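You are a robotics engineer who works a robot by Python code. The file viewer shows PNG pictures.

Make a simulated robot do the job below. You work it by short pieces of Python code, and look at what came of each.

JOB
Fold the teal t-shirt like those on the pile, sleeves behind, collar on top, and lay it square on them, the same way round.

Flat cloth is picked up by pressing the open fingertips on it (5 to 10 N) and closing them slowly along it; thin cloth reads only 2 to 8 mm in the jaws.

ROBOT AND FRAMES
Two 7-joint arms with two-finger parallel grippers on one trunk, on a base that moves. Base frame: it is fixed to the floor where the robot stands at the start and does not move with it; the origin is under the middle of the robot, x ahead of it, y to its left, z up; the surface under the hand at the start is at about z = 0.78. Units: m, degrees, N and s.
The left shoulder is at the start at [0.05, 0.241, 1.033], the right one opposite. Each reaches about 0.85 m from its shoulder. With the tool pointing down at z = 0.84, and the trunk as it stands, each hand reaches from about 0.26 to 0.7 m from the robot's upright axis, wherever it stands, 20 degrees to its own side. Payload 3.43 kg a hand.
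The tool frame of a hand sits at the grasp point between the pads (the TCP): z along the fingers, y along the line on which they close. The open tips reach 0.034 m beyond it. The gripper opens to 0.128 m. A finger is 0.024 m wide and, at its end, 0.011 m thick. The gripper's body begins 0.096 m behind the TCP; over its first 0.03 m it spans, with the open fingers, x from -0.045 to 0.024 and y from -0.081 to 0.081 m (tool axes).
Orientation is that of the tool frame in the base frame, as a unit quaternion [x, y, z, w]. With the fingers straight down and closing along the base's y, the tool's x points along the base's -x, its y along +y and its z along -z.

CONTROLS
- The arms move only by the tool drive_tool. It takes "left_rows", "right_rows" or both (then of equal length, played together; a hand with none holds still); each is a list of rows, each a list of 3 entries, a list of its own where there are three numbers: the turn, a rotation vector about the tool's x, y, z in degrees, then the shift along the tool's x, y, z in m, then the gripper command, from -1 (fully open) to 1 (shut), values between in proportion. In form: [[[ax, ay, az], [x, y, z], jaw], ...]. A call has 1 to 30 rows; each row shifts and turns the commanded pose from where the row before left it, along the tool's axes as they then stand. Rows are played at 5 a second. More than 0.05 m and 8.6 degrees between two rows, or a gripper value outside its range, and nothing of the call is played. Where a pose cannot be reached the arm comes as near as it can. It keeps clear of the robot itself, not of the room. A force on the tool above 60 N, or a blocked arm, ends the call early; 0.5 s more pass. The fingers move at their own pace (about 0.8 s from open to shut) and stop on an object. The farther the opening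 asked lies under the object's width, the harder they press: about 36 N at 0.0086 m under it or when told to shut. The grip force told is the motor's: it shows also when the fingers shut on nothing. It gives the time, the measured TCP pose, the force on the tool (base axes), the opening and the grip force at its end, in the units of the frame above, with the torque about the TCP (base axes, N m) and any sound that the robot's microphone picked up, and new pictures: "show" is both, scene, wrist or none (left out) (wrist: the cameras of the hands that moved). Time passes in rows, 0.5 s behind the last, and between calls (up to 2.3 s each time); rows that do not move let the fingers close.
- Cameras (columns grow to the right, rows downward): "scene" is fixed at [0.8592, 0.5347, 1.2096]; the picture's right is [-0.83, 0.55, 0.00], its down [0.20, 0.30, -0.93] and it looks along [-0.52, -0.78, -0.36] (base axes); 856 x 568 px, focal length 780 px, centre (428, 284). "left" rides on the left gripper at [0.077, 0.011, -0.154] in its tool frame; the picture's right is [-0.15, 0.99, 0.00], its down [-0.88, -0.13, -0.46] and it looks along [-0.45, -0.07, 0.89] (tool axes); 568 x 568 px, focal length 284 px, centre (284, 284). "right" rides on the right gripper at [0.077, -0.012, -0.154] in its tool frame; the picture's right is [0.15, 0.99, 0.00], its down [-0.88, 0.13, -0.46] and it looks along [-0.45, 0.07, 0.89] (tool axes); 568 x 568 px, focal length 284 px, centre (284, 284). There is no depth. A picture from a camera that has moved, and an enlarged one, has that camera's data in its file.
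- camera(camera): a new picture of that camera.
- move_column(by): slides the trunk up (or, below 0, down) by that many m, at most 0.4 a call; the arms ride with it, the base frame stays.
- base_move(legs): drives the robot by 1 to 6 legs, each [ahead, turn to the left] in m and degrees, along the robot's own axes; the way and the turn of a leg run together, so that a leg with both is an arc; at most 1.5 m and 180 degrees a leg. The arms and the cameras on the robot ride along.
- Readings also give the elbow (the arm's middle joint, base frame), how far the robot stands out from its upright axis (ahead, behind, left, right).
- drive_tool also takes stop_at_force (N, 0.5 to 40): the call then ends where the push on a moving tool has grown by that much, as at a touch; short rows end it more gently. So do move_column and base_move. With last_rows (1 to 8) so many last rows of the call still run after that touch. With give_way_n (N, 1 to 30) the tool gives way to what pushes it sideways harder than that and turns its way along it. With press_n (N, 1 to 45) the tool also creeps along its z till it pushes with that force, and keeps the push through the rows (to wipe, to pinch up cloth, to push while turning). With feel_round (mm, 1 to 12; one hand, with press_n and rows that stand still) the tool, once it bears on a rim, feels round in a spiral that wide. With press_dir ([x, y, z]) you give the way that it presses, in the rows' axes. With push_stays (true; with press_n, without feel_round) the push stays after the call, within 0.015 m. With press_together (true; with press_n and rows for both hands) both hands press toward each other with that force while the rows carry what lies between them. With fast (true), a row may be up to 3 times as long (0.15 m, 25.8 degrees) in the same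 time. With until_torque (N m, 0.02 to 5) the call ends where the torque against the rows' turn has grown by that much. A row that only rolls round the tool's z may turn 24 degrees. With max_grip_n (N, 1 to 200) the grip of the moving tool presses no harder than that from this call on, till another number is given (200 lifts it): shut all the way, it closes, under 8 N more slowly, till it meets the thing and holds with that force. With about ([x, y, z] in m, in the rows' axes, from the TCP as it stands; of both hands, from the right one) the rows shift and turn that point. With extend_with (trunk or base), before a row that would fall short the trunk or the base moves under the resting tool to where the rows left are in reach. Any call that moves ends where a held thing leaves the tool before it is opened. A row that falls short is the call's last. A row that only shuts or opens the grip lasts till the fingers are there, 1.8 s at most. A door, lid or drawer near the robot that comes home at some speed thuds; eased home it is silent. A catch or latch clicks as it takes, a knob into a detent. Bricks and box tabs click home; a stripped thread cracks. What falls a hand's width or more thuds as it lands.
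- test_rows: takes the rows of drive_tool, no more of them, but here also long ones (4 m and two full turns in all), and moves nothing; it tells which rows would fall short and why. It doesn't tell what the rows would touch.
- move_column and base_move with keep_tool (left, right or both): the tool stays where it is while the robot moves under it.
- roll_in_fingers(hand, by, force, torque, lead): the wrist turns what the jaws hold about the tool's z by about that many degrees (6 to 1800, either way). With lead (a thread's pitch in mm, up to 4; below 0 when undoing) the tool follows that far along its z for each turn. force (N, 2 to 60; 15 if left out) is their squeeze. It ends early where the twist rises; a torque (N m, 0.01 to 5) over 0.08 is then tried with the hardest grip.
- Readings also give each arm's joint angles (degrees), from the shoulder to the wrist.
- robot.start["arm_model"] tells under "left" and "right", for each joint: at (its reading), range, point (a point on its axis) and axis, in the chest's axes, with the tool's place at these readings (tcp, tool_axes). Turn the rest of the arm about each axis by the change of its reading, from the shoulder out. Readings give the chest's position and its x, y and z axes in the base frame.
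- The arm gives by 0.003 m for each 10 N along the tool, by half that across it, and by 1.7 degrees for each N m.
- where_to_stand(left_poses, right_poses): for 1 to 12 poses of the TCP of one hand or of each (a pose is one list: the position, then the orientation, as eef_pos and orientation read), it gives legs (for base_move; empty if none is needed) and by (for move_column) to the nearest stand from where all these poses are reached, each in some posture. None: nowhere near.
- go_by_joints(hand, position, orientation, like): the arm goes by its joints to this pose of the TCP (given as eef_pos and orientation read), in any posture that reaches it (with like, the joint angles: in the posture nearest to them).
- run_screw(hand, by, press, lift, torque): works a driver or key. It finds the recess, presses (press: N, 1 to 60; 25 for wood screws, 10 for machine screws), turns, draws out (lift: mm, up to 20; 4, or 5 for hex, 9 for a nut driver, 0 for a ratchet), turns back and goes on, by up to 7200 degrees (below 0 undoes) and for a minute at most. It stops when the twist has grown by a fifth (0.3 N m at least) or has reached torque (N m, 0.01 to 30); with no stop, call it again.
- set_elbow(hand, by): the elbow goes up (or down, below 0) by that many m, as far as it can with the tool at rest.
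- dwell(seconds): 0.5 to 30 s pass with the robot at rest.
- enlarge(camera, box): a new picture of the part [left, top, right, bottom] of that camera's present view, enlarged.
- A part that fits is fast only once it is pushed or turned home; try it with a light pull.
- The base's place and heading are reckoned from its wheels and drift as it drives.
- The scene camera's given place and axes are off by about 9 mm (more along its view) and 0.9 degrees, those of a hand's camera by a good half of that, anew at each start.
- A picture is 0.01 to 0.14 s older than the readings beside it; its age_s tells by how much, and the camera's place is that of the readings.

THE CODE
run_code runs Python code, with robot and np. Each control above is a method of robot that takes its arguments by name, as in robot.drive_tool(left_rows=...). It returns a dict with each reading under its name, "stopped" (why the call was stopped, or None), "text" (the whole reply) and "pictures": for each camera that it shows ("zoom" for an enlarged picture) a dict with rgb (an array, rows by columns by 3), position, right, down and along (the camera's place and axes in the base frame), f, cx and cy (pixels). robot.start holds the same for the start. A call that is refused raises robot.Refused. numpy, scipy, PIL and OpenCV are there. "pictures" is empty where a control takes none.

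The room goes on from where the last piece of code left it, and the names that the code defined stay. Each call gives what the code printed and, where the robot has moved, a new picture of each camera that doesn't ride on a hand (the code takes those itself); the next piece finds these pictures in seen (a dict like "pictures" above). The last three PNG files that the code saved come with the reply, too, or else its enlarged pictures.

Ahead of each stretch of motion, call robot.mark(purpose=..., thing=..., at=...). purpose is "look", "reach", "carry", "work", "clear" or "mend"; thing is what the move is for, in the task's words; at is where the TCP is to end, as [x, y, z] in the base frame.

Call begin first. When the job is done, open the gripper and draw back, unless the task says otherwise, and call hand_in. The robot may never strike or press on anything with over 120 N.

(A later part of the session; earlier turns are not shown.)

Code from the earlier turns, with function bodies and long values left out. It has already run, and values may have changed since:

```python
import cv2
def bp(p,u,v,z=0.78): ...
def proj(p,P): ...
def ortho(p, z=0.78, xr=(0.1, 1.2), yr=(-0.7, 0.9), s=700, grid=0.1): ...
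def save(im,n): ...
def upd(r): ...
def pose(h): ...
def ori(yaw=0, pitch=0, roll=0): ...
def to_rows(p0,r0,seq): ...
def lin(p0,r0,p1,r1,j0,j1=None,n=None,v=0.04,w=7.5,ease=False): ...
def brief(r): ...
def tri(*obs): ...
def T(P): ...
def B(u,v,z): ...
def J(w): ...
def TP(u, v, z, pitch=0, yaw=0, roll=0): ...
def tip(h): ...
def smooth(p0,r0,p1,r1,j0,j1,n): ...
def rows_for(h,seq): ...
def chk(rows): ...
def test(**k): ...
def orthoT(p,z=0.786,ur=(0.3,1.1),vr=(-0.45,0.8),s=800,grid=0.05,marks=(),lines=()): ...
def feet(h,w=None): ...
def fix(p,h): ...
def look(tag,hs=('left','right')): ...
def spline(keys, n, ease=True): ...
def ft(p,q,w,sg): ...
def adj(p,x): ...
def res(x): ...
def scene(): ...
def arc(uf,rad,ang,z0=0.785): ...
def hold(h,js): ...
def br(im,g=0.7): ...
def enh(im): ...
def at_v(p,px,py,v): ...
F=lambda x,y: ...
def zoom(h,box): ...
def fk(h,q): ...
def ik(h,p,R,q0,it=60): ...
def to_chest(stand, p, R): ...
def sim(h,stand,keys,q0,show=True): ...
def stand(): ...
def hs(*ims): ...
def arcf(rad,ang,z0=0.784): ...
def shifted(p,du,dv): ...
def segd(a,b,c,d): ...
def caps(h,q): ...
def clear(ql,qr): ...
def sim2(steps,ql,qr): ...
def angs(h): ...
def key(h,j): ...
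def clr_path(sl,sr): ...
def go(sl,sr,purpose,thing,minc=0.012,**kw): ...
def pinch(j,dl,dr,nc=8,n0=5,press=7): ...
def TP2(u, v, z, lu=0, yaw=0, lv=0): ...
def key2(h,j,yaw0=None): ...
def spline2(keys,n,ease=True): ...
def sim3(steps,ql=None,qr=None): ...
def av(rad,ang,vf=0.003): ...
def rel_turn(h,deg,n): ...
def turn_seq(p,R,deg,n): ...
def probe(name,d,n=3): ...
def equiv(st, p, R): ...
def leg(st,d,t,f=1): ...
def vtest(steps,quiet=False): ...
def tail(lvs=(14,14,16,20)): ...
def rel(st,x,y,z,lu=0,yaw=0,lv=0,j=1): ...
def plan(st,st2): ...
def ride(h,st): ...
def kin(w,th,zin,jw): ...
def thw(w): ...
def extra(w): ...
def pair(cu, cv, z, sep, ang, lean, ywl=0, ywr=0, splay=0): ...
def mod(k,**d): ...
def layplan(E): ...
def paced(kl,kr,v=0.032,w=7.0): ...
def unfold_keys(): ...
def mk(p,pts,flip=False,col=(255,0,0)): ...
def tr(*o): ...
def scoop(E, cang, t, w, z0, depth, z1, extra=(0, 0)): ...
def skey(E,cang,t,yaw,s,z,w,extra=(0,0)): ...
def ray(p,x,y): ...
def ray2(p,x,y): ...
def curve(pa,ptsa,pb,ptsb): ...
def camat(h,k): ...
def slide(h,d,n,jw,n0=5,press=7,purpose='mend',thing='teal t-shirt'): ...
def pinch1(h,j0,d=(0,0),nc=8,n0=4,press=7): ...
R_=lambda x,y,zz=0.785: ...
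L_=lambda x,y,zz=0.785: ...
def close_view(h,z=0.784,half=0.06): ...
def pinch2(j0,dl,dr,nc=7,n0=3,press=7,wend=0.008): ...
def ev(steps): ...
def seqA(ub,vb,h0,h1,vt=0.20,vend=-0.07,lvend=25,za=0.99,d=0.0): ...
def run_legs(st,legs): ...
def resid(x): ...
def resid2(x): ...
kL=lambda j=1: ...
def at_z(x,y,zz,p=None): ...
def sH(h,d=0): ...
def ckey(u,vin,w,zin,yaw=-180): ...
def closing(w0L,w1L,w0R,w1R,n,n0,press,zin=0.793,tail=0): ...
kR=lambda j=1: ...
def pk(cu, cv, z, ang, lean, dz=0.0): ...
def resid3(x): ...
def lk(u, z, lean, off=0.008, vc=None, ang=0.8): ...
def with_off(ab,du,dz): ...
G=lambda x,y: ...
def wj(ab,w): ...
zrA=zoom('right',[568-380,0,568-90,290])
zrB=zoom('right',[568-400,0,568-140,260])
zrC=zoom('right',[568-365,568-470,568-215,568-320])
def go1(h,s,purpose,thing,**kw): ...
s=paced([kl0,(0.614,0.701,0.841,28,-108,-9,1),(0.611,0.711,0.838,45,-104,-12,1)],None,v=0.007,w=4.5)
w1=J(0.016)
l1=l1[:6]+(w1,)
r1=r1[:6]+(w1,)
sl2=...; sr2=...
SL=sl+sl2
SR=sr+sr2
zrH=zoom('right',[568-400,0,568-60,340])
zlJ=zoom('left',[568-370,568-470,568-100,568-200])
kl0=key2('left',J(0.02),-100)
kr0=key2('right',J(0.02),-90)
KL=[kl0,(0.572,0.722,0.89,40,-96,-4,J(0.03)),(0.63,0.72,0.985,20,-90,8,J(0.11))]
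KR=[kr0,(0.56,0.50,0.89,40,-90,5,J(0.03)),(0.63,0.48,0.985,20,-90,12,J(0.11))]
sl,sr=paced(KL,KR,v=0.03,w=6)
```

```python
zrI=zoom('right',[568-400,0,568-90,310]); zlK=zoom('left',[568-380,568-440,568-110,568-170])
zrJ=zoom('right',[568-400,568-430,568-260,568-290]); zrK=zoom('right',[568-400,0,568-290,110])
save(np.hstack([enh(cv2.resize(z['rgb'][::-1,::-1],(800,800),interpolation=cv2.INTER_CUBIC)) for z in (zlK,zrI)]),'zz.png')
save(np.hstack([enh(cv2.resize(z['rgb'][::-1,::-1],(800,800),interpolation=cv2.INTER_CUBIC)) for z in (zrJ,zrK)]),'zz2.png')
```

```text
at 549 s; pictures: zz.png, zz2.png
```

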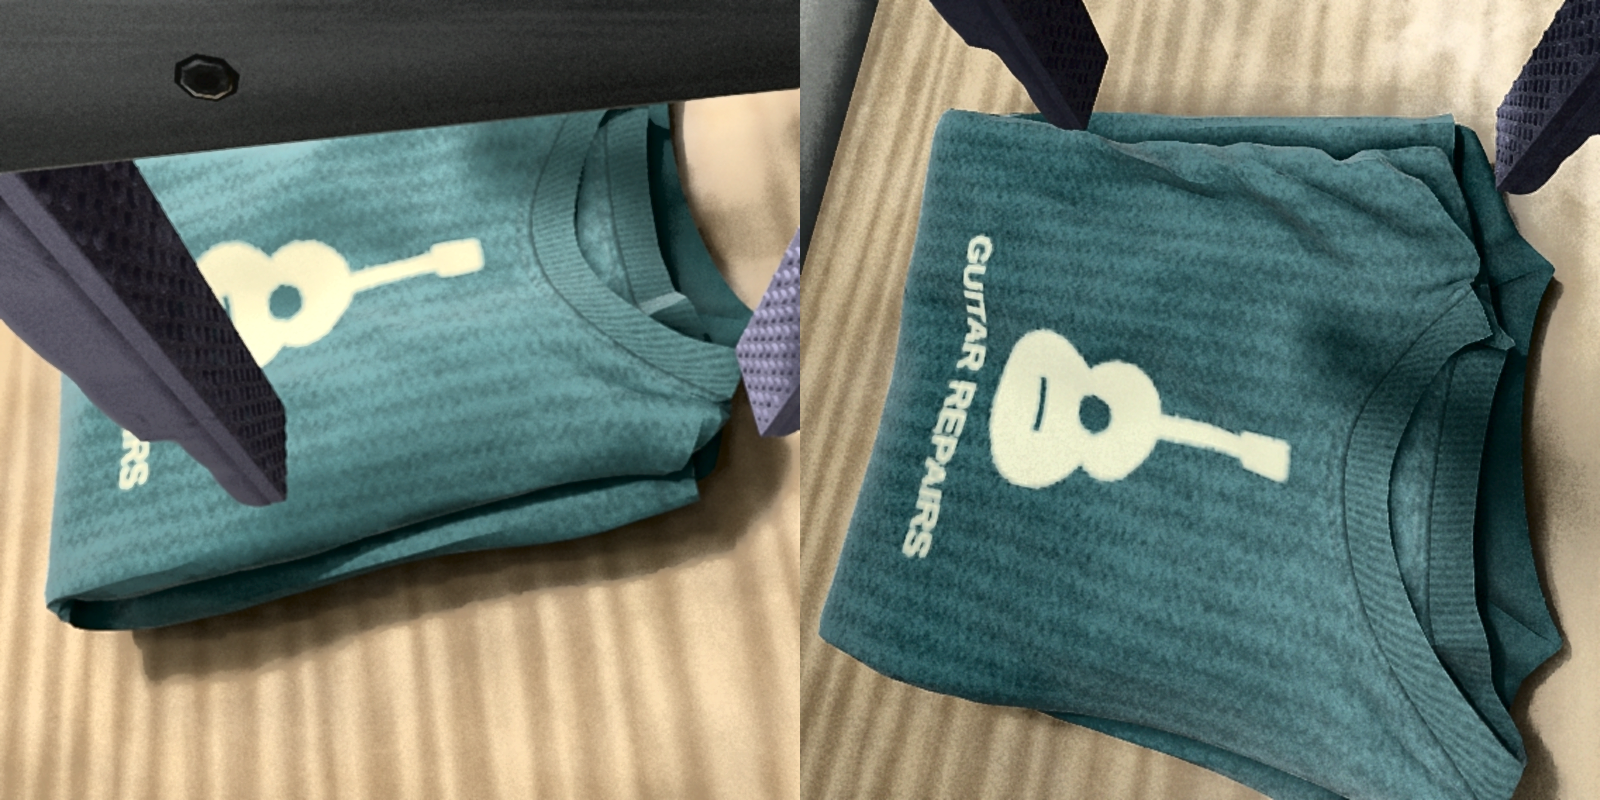

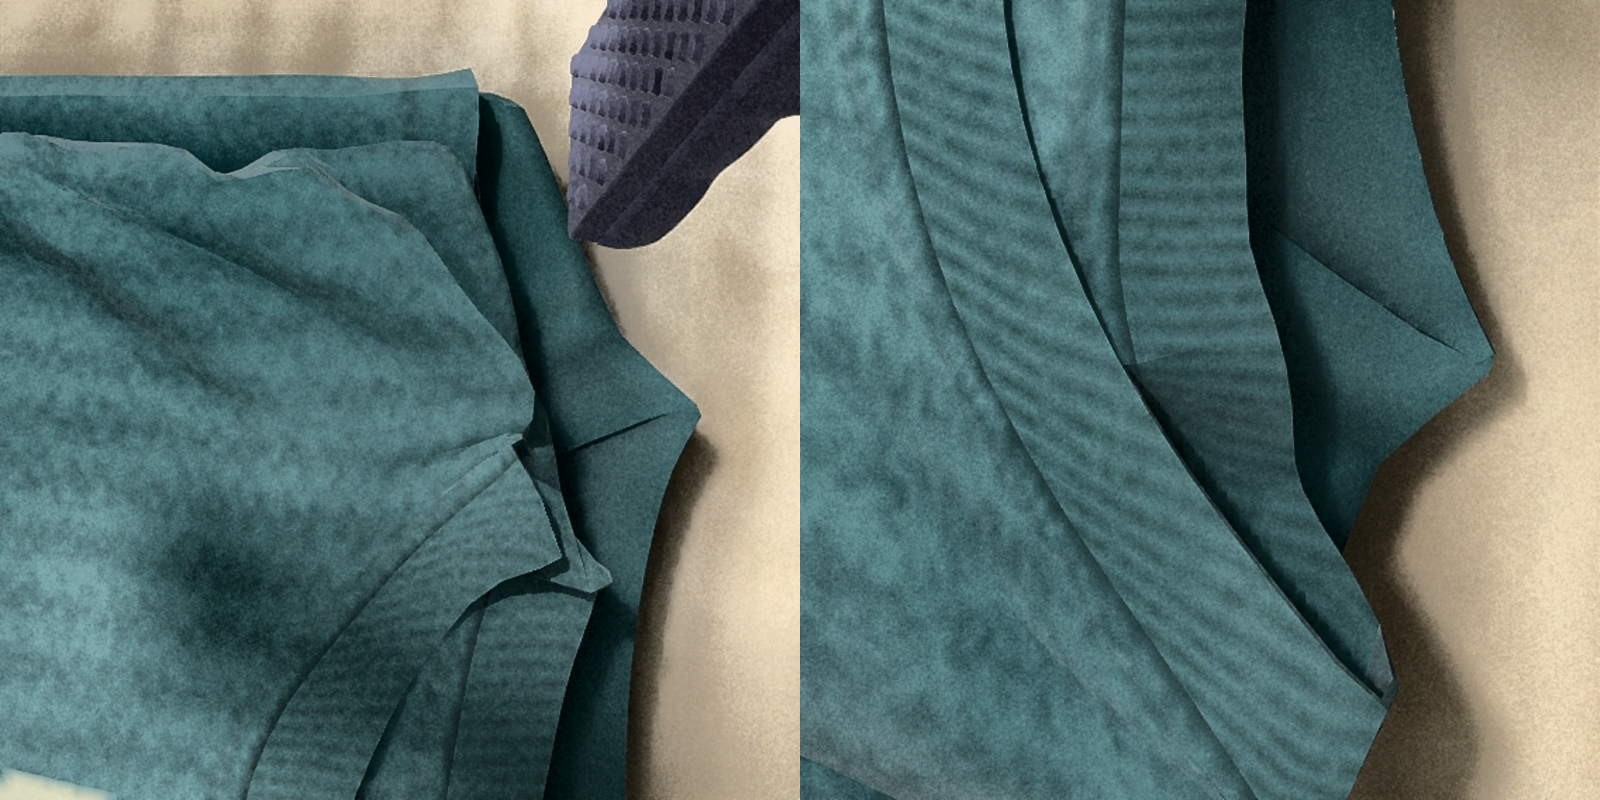

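```python
print('guitar head');tr((zrI,*G(488,461)),(zlK,*G(482,255)),(zrH,*G(273,467)))
print('hole');tr((zrI,*G(296,412)),(zlK,*G(286,302)),(zrH,*G(190,436)))
print('S');tr((zrI,*G(115,548)),(zlK,*G(133,480)),(zrH,*G(68,578)))
print('G');tr((zrI,*G(180,245)),(zrH,*G(165,293)),(zlJ,*G(115,305)))
print('far left');tr((zrI,*G(20,635)),(zlK,*G(47,603)),(zlJ,*G(56,718)))
print('far right');tr((zrI,*G(145,112)),(zrH,*G(183,190)),(zlJ,*G(90,245)))
print('R tip');tr((zrJ,*G(562,562)),(zrH,*G(447,280)))
print('R back');tr((zrJ,*G(611,585)),(zrH,*G(488,292)))
print('pile tipR');tr((zrJ,*G(700,412)),(zrI,*G(754,270)),(zrB,*G(724,250)),(zrA,*G(612,207)))
print('pile tipL');tr((zrK,*G(695,357)),(zrH,*G(535,768)))
print('hem R');tr((zrJ,*G(470,70)),(zrC,*G(617,5)),(zrA,*G(497,30)))
print('hem L');tr((zlK,*G(698,497)),(zlJ,*G(530,436)))
for zz in (0.82,0.825,0.83,0.835):
    print(zz,'Ltip',T(bp(zrK,*G(590,700),zz)).round(3),'Rcorner',T(bp(zrJ,*G(320,165),zz)).round(3),T(bp(zrJ,*G(405,217),zz)).round(3),T(bp(zrJ,*G(532,385),zz)).round(3),'Lcorner',T(bp(zlK,*G(690,465),zz)).round(3))
save(np.hstack([br(orthoT(zrI,z=zz,ur=(0.54,0.96),vr=(0.41,0.77),s=2000,grid=0.02),0.7) for zz in (0.803,0.83)]),'o.png')
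```

```text
guitar head
[0.6764 0.602  0.8393] [array([-2.8, -1.9]), array([4.7, 2.9]), array([-1.9, -3.3])]
hole
[0.7762 0.5983 0.8431] [array([-2.7, -1.1]), array([3.8, 1.6]), array([-0.8, -1.2])]
S
[0.8559 0.6704 0.8567] [array([-3.5, -0.6]), array([4.1, 0.5]), array([-0.2, -0.3])]
G
[0.8573 0.527  0.8568] [array([-2.4,  0.3]), array([-3.6, -0.1]), array([ 6.2, -1.3])]
far left
[0.9038 0.7172 0.856 ] [array([-4.9,  2.6]), array([1.7, 0.3]), array([ 3.3, -3.2])]
far right
[0.8998 0.4552 0.8606] [array([-3.7,  1.6]), array([-2. , -1.1]), array([ 5.4, -1.5])]
R tip
[0.5949 0.5378 0.8333] [array([-1. ,  2.5]), array([ 0.7, -1.5])]
R back
[0.5866 0.5406 0.8226] [array([-2.1,  5.5]), array([ 1.4, -3.3])]
pile tipR
[0.5726 0.5075 0.8014] [array([ 0.1, -0.7]), array([-0. ,  1.2]), array([-0.5,  0.2]), array([ 0.5, -1.9])]
pile tipL
[0.567  0.6534 0.8   ] [array([0.1, 3.3]), array([ 0.5, -2.1])]
hem R
[0.6185 0.4425 0.8292] [array([-0.7, -0.8]), array([0.6, 1.1]), array([-0. , -0.3])]
hem L
[0.6068 0.7282 0.8188] [array([-0.1, -0. ]), array([0., 0.])]
0.82 Ltip [0.579 0.689 0.82 ] Rcorner [0.653 0.463 0.82 ] [0.633 0.473 0.82 ] [0.604 0.506 0.82 ] Lcorner [0.607 0.715 0.82 ]
0.825 Ltip [0.578 0.687 0.825] Rcorner [0.651 0.464 0.825] [0.632 0.474 0.825] [0.603 0.506 0.825] Lcorner [0.606 0.716 0.825]
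0.83 Ltip [0.578 0.684 0.83 ] Rcorner [0.65  0.464 0.83 ] [0.63  0.475 0.83 ] [0.603 0.506 0.83 ] Lcorner [0.606 0.716 0.83 ]
0.835 Ltip [0.578 0.682 0.835] Rcorner [0.648 0.465 0.835] [0.629 0.475 0.835] [0.602 0.506 0.835] Lcorner [0.605 0.717 0.835]
at 549 s; pictures: o.png
```

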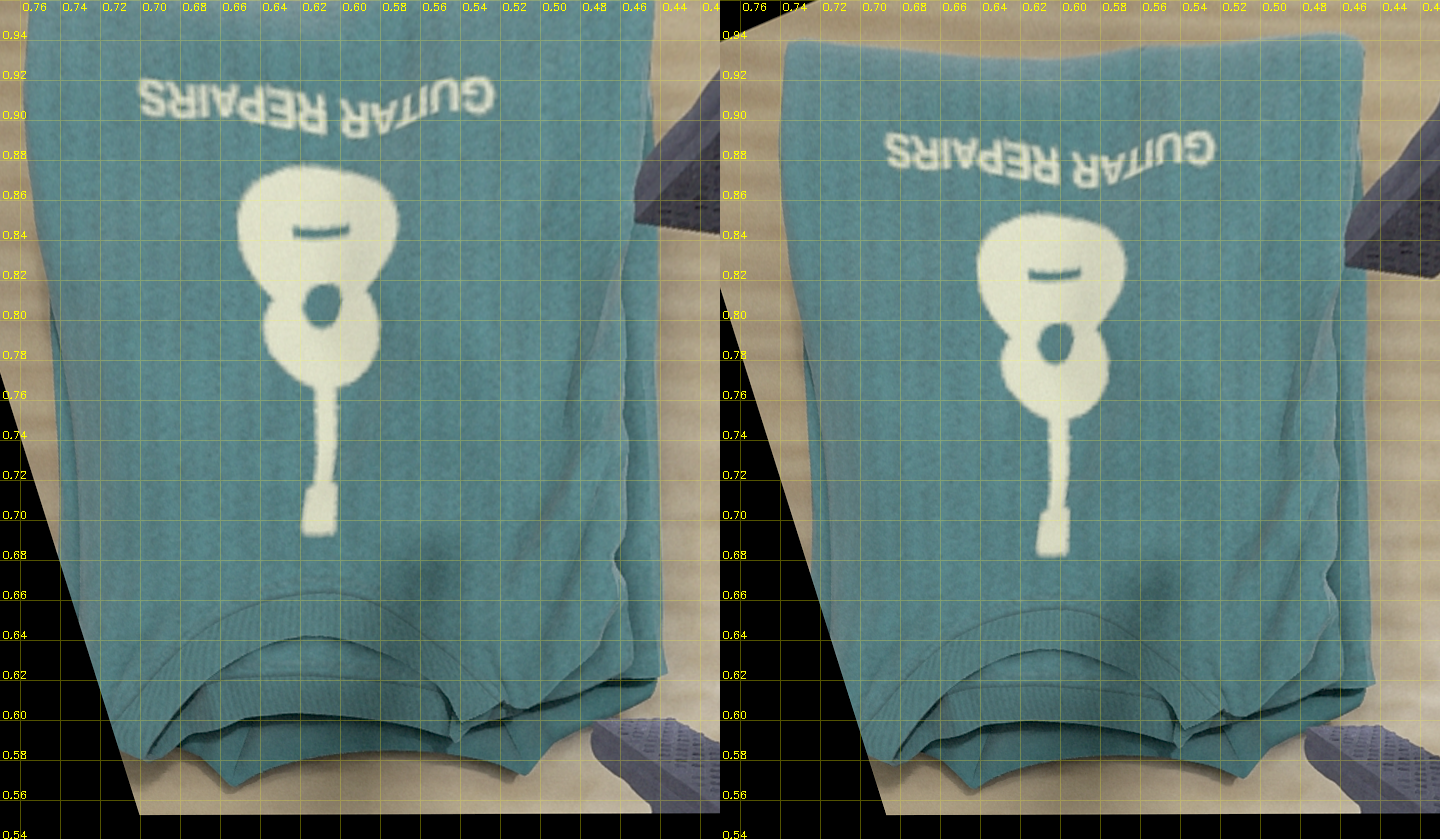

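```python
kl0=key2('left',J(0.11),-90); kr0=key2('right',J(0.11),-90)
KL=[kl0,(0.52,0.75,1.0,24,-90,4,-1)]
KR=[kr0,(0.52,0.45,1.0,24,-90,12,-1)]
sl,sr=paced(KL,KR,v=0.03,w=6)
if go(sl,sr,'clear','teal t-shirt'):
    pG=look('fin',['left','right'])
    zrZ=zoom('right',[568-340,0,568-40,300]); zlZ=zoom('left',[568-320,568-440,568-60,568-180])
    save(np.hstack([br(cv2.resize(z['rgb'][::-1,::-1],(800,800),interpolation=cv2.INTER_CUBIC),0.8) for z in (zlZ,zrZ)]),'zz.png')
    save(br(orthoT(pG['right'],z=0.835,ur=(0.52,0.98),vr=(0.40,0.78),s=1700,grid=0.05,lines=[[(0.603,0.724),(0.924,0.724),(0.924,0.455),(0.603,0.455)]]),0.8),'o.png')
```

```text
(5, np.float64(1.4), np.float64(0.029)) (5, np.float64(1.0), np.float64(0.029)) (np.float64(0.103), 'wrist', 'cam')
every row is in reach
stopped None t 550.2
left [0.6012, 0.6747, 1.0315] [0.734, 0.645, 0.164, 0.135] F [1.1, -0.6, -1.1] open 0.1258 gf 0.0 q [135.9, 44.9, -104.5, 110.8, 102.5, -89.9, -25.4] elb [0.402, 0.951, 1.2]
right [0.5606, 0.3723, 1.0299] [0.733, 0.638, 0.216, 0.09] F [0.3, -1.7, -0.6] open 0.128 gf 0.1 q [134.3, 37.8, -104.7, 107.7, -70.6, 72.0, -23.0] elb [0.282, 0.097, 1.212]
[0.5206 0.7506 1.0006] [0.5203 0.45   0.9996]
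at 550 s; pictures: scene, fin.png, zz.png, o.png
```

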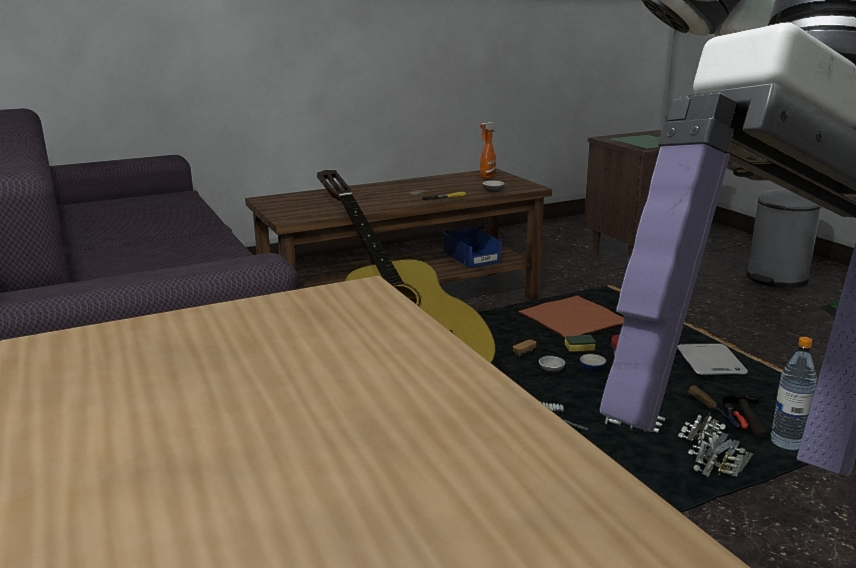

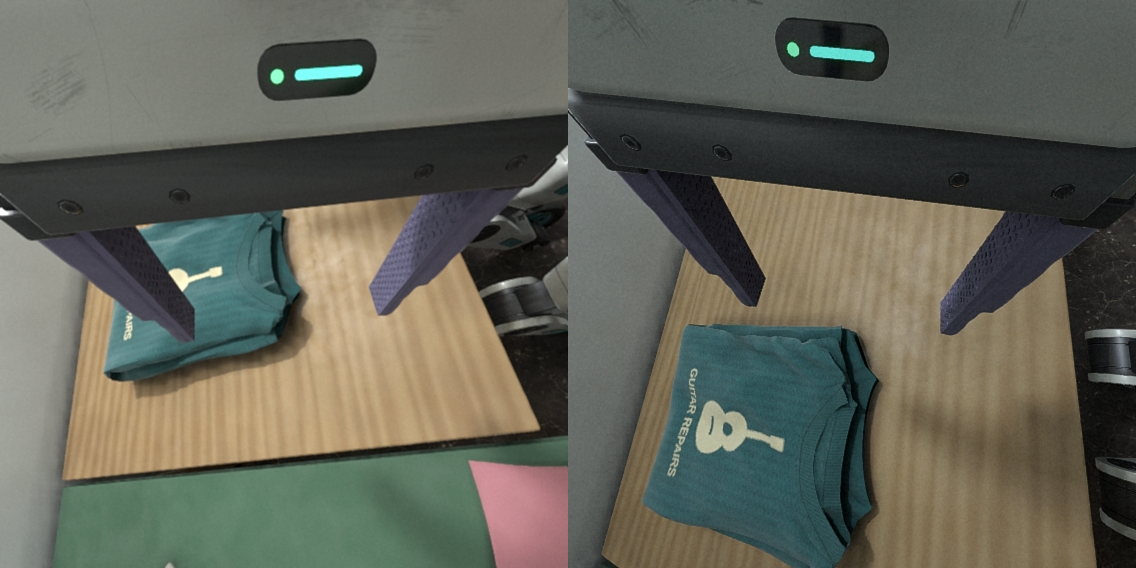

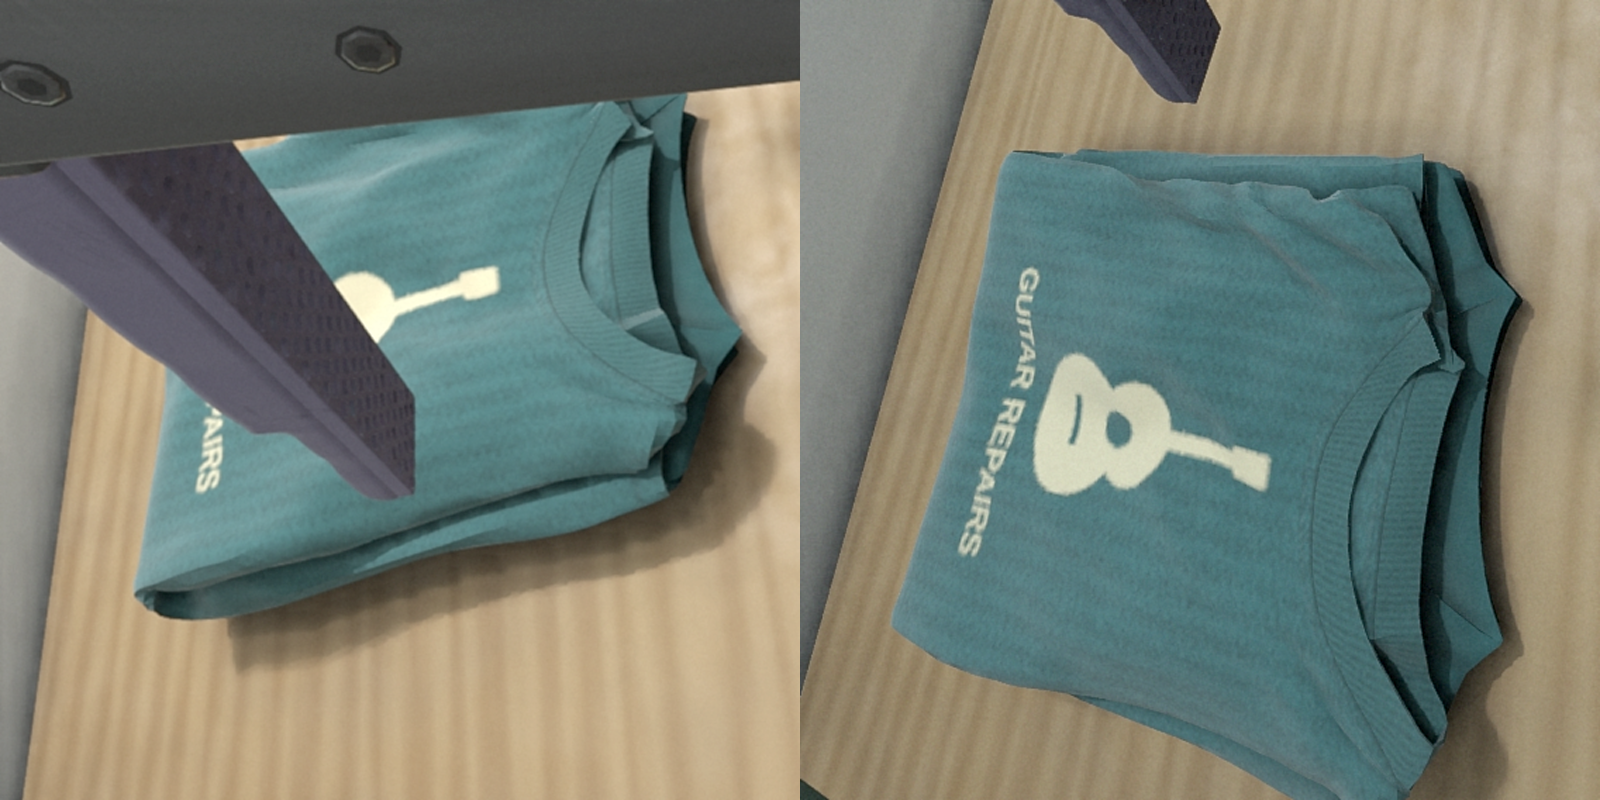

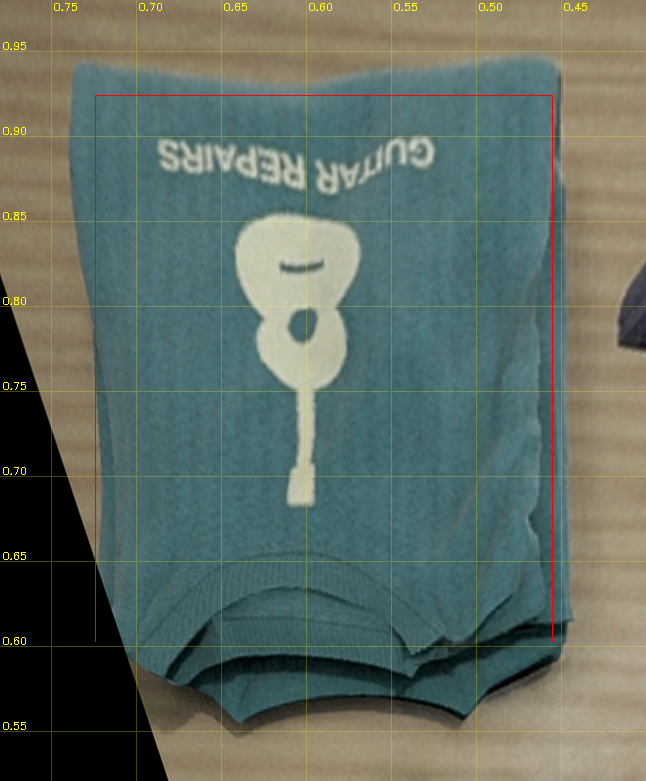

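Request:
hand_in()

```text
Handed in.
```

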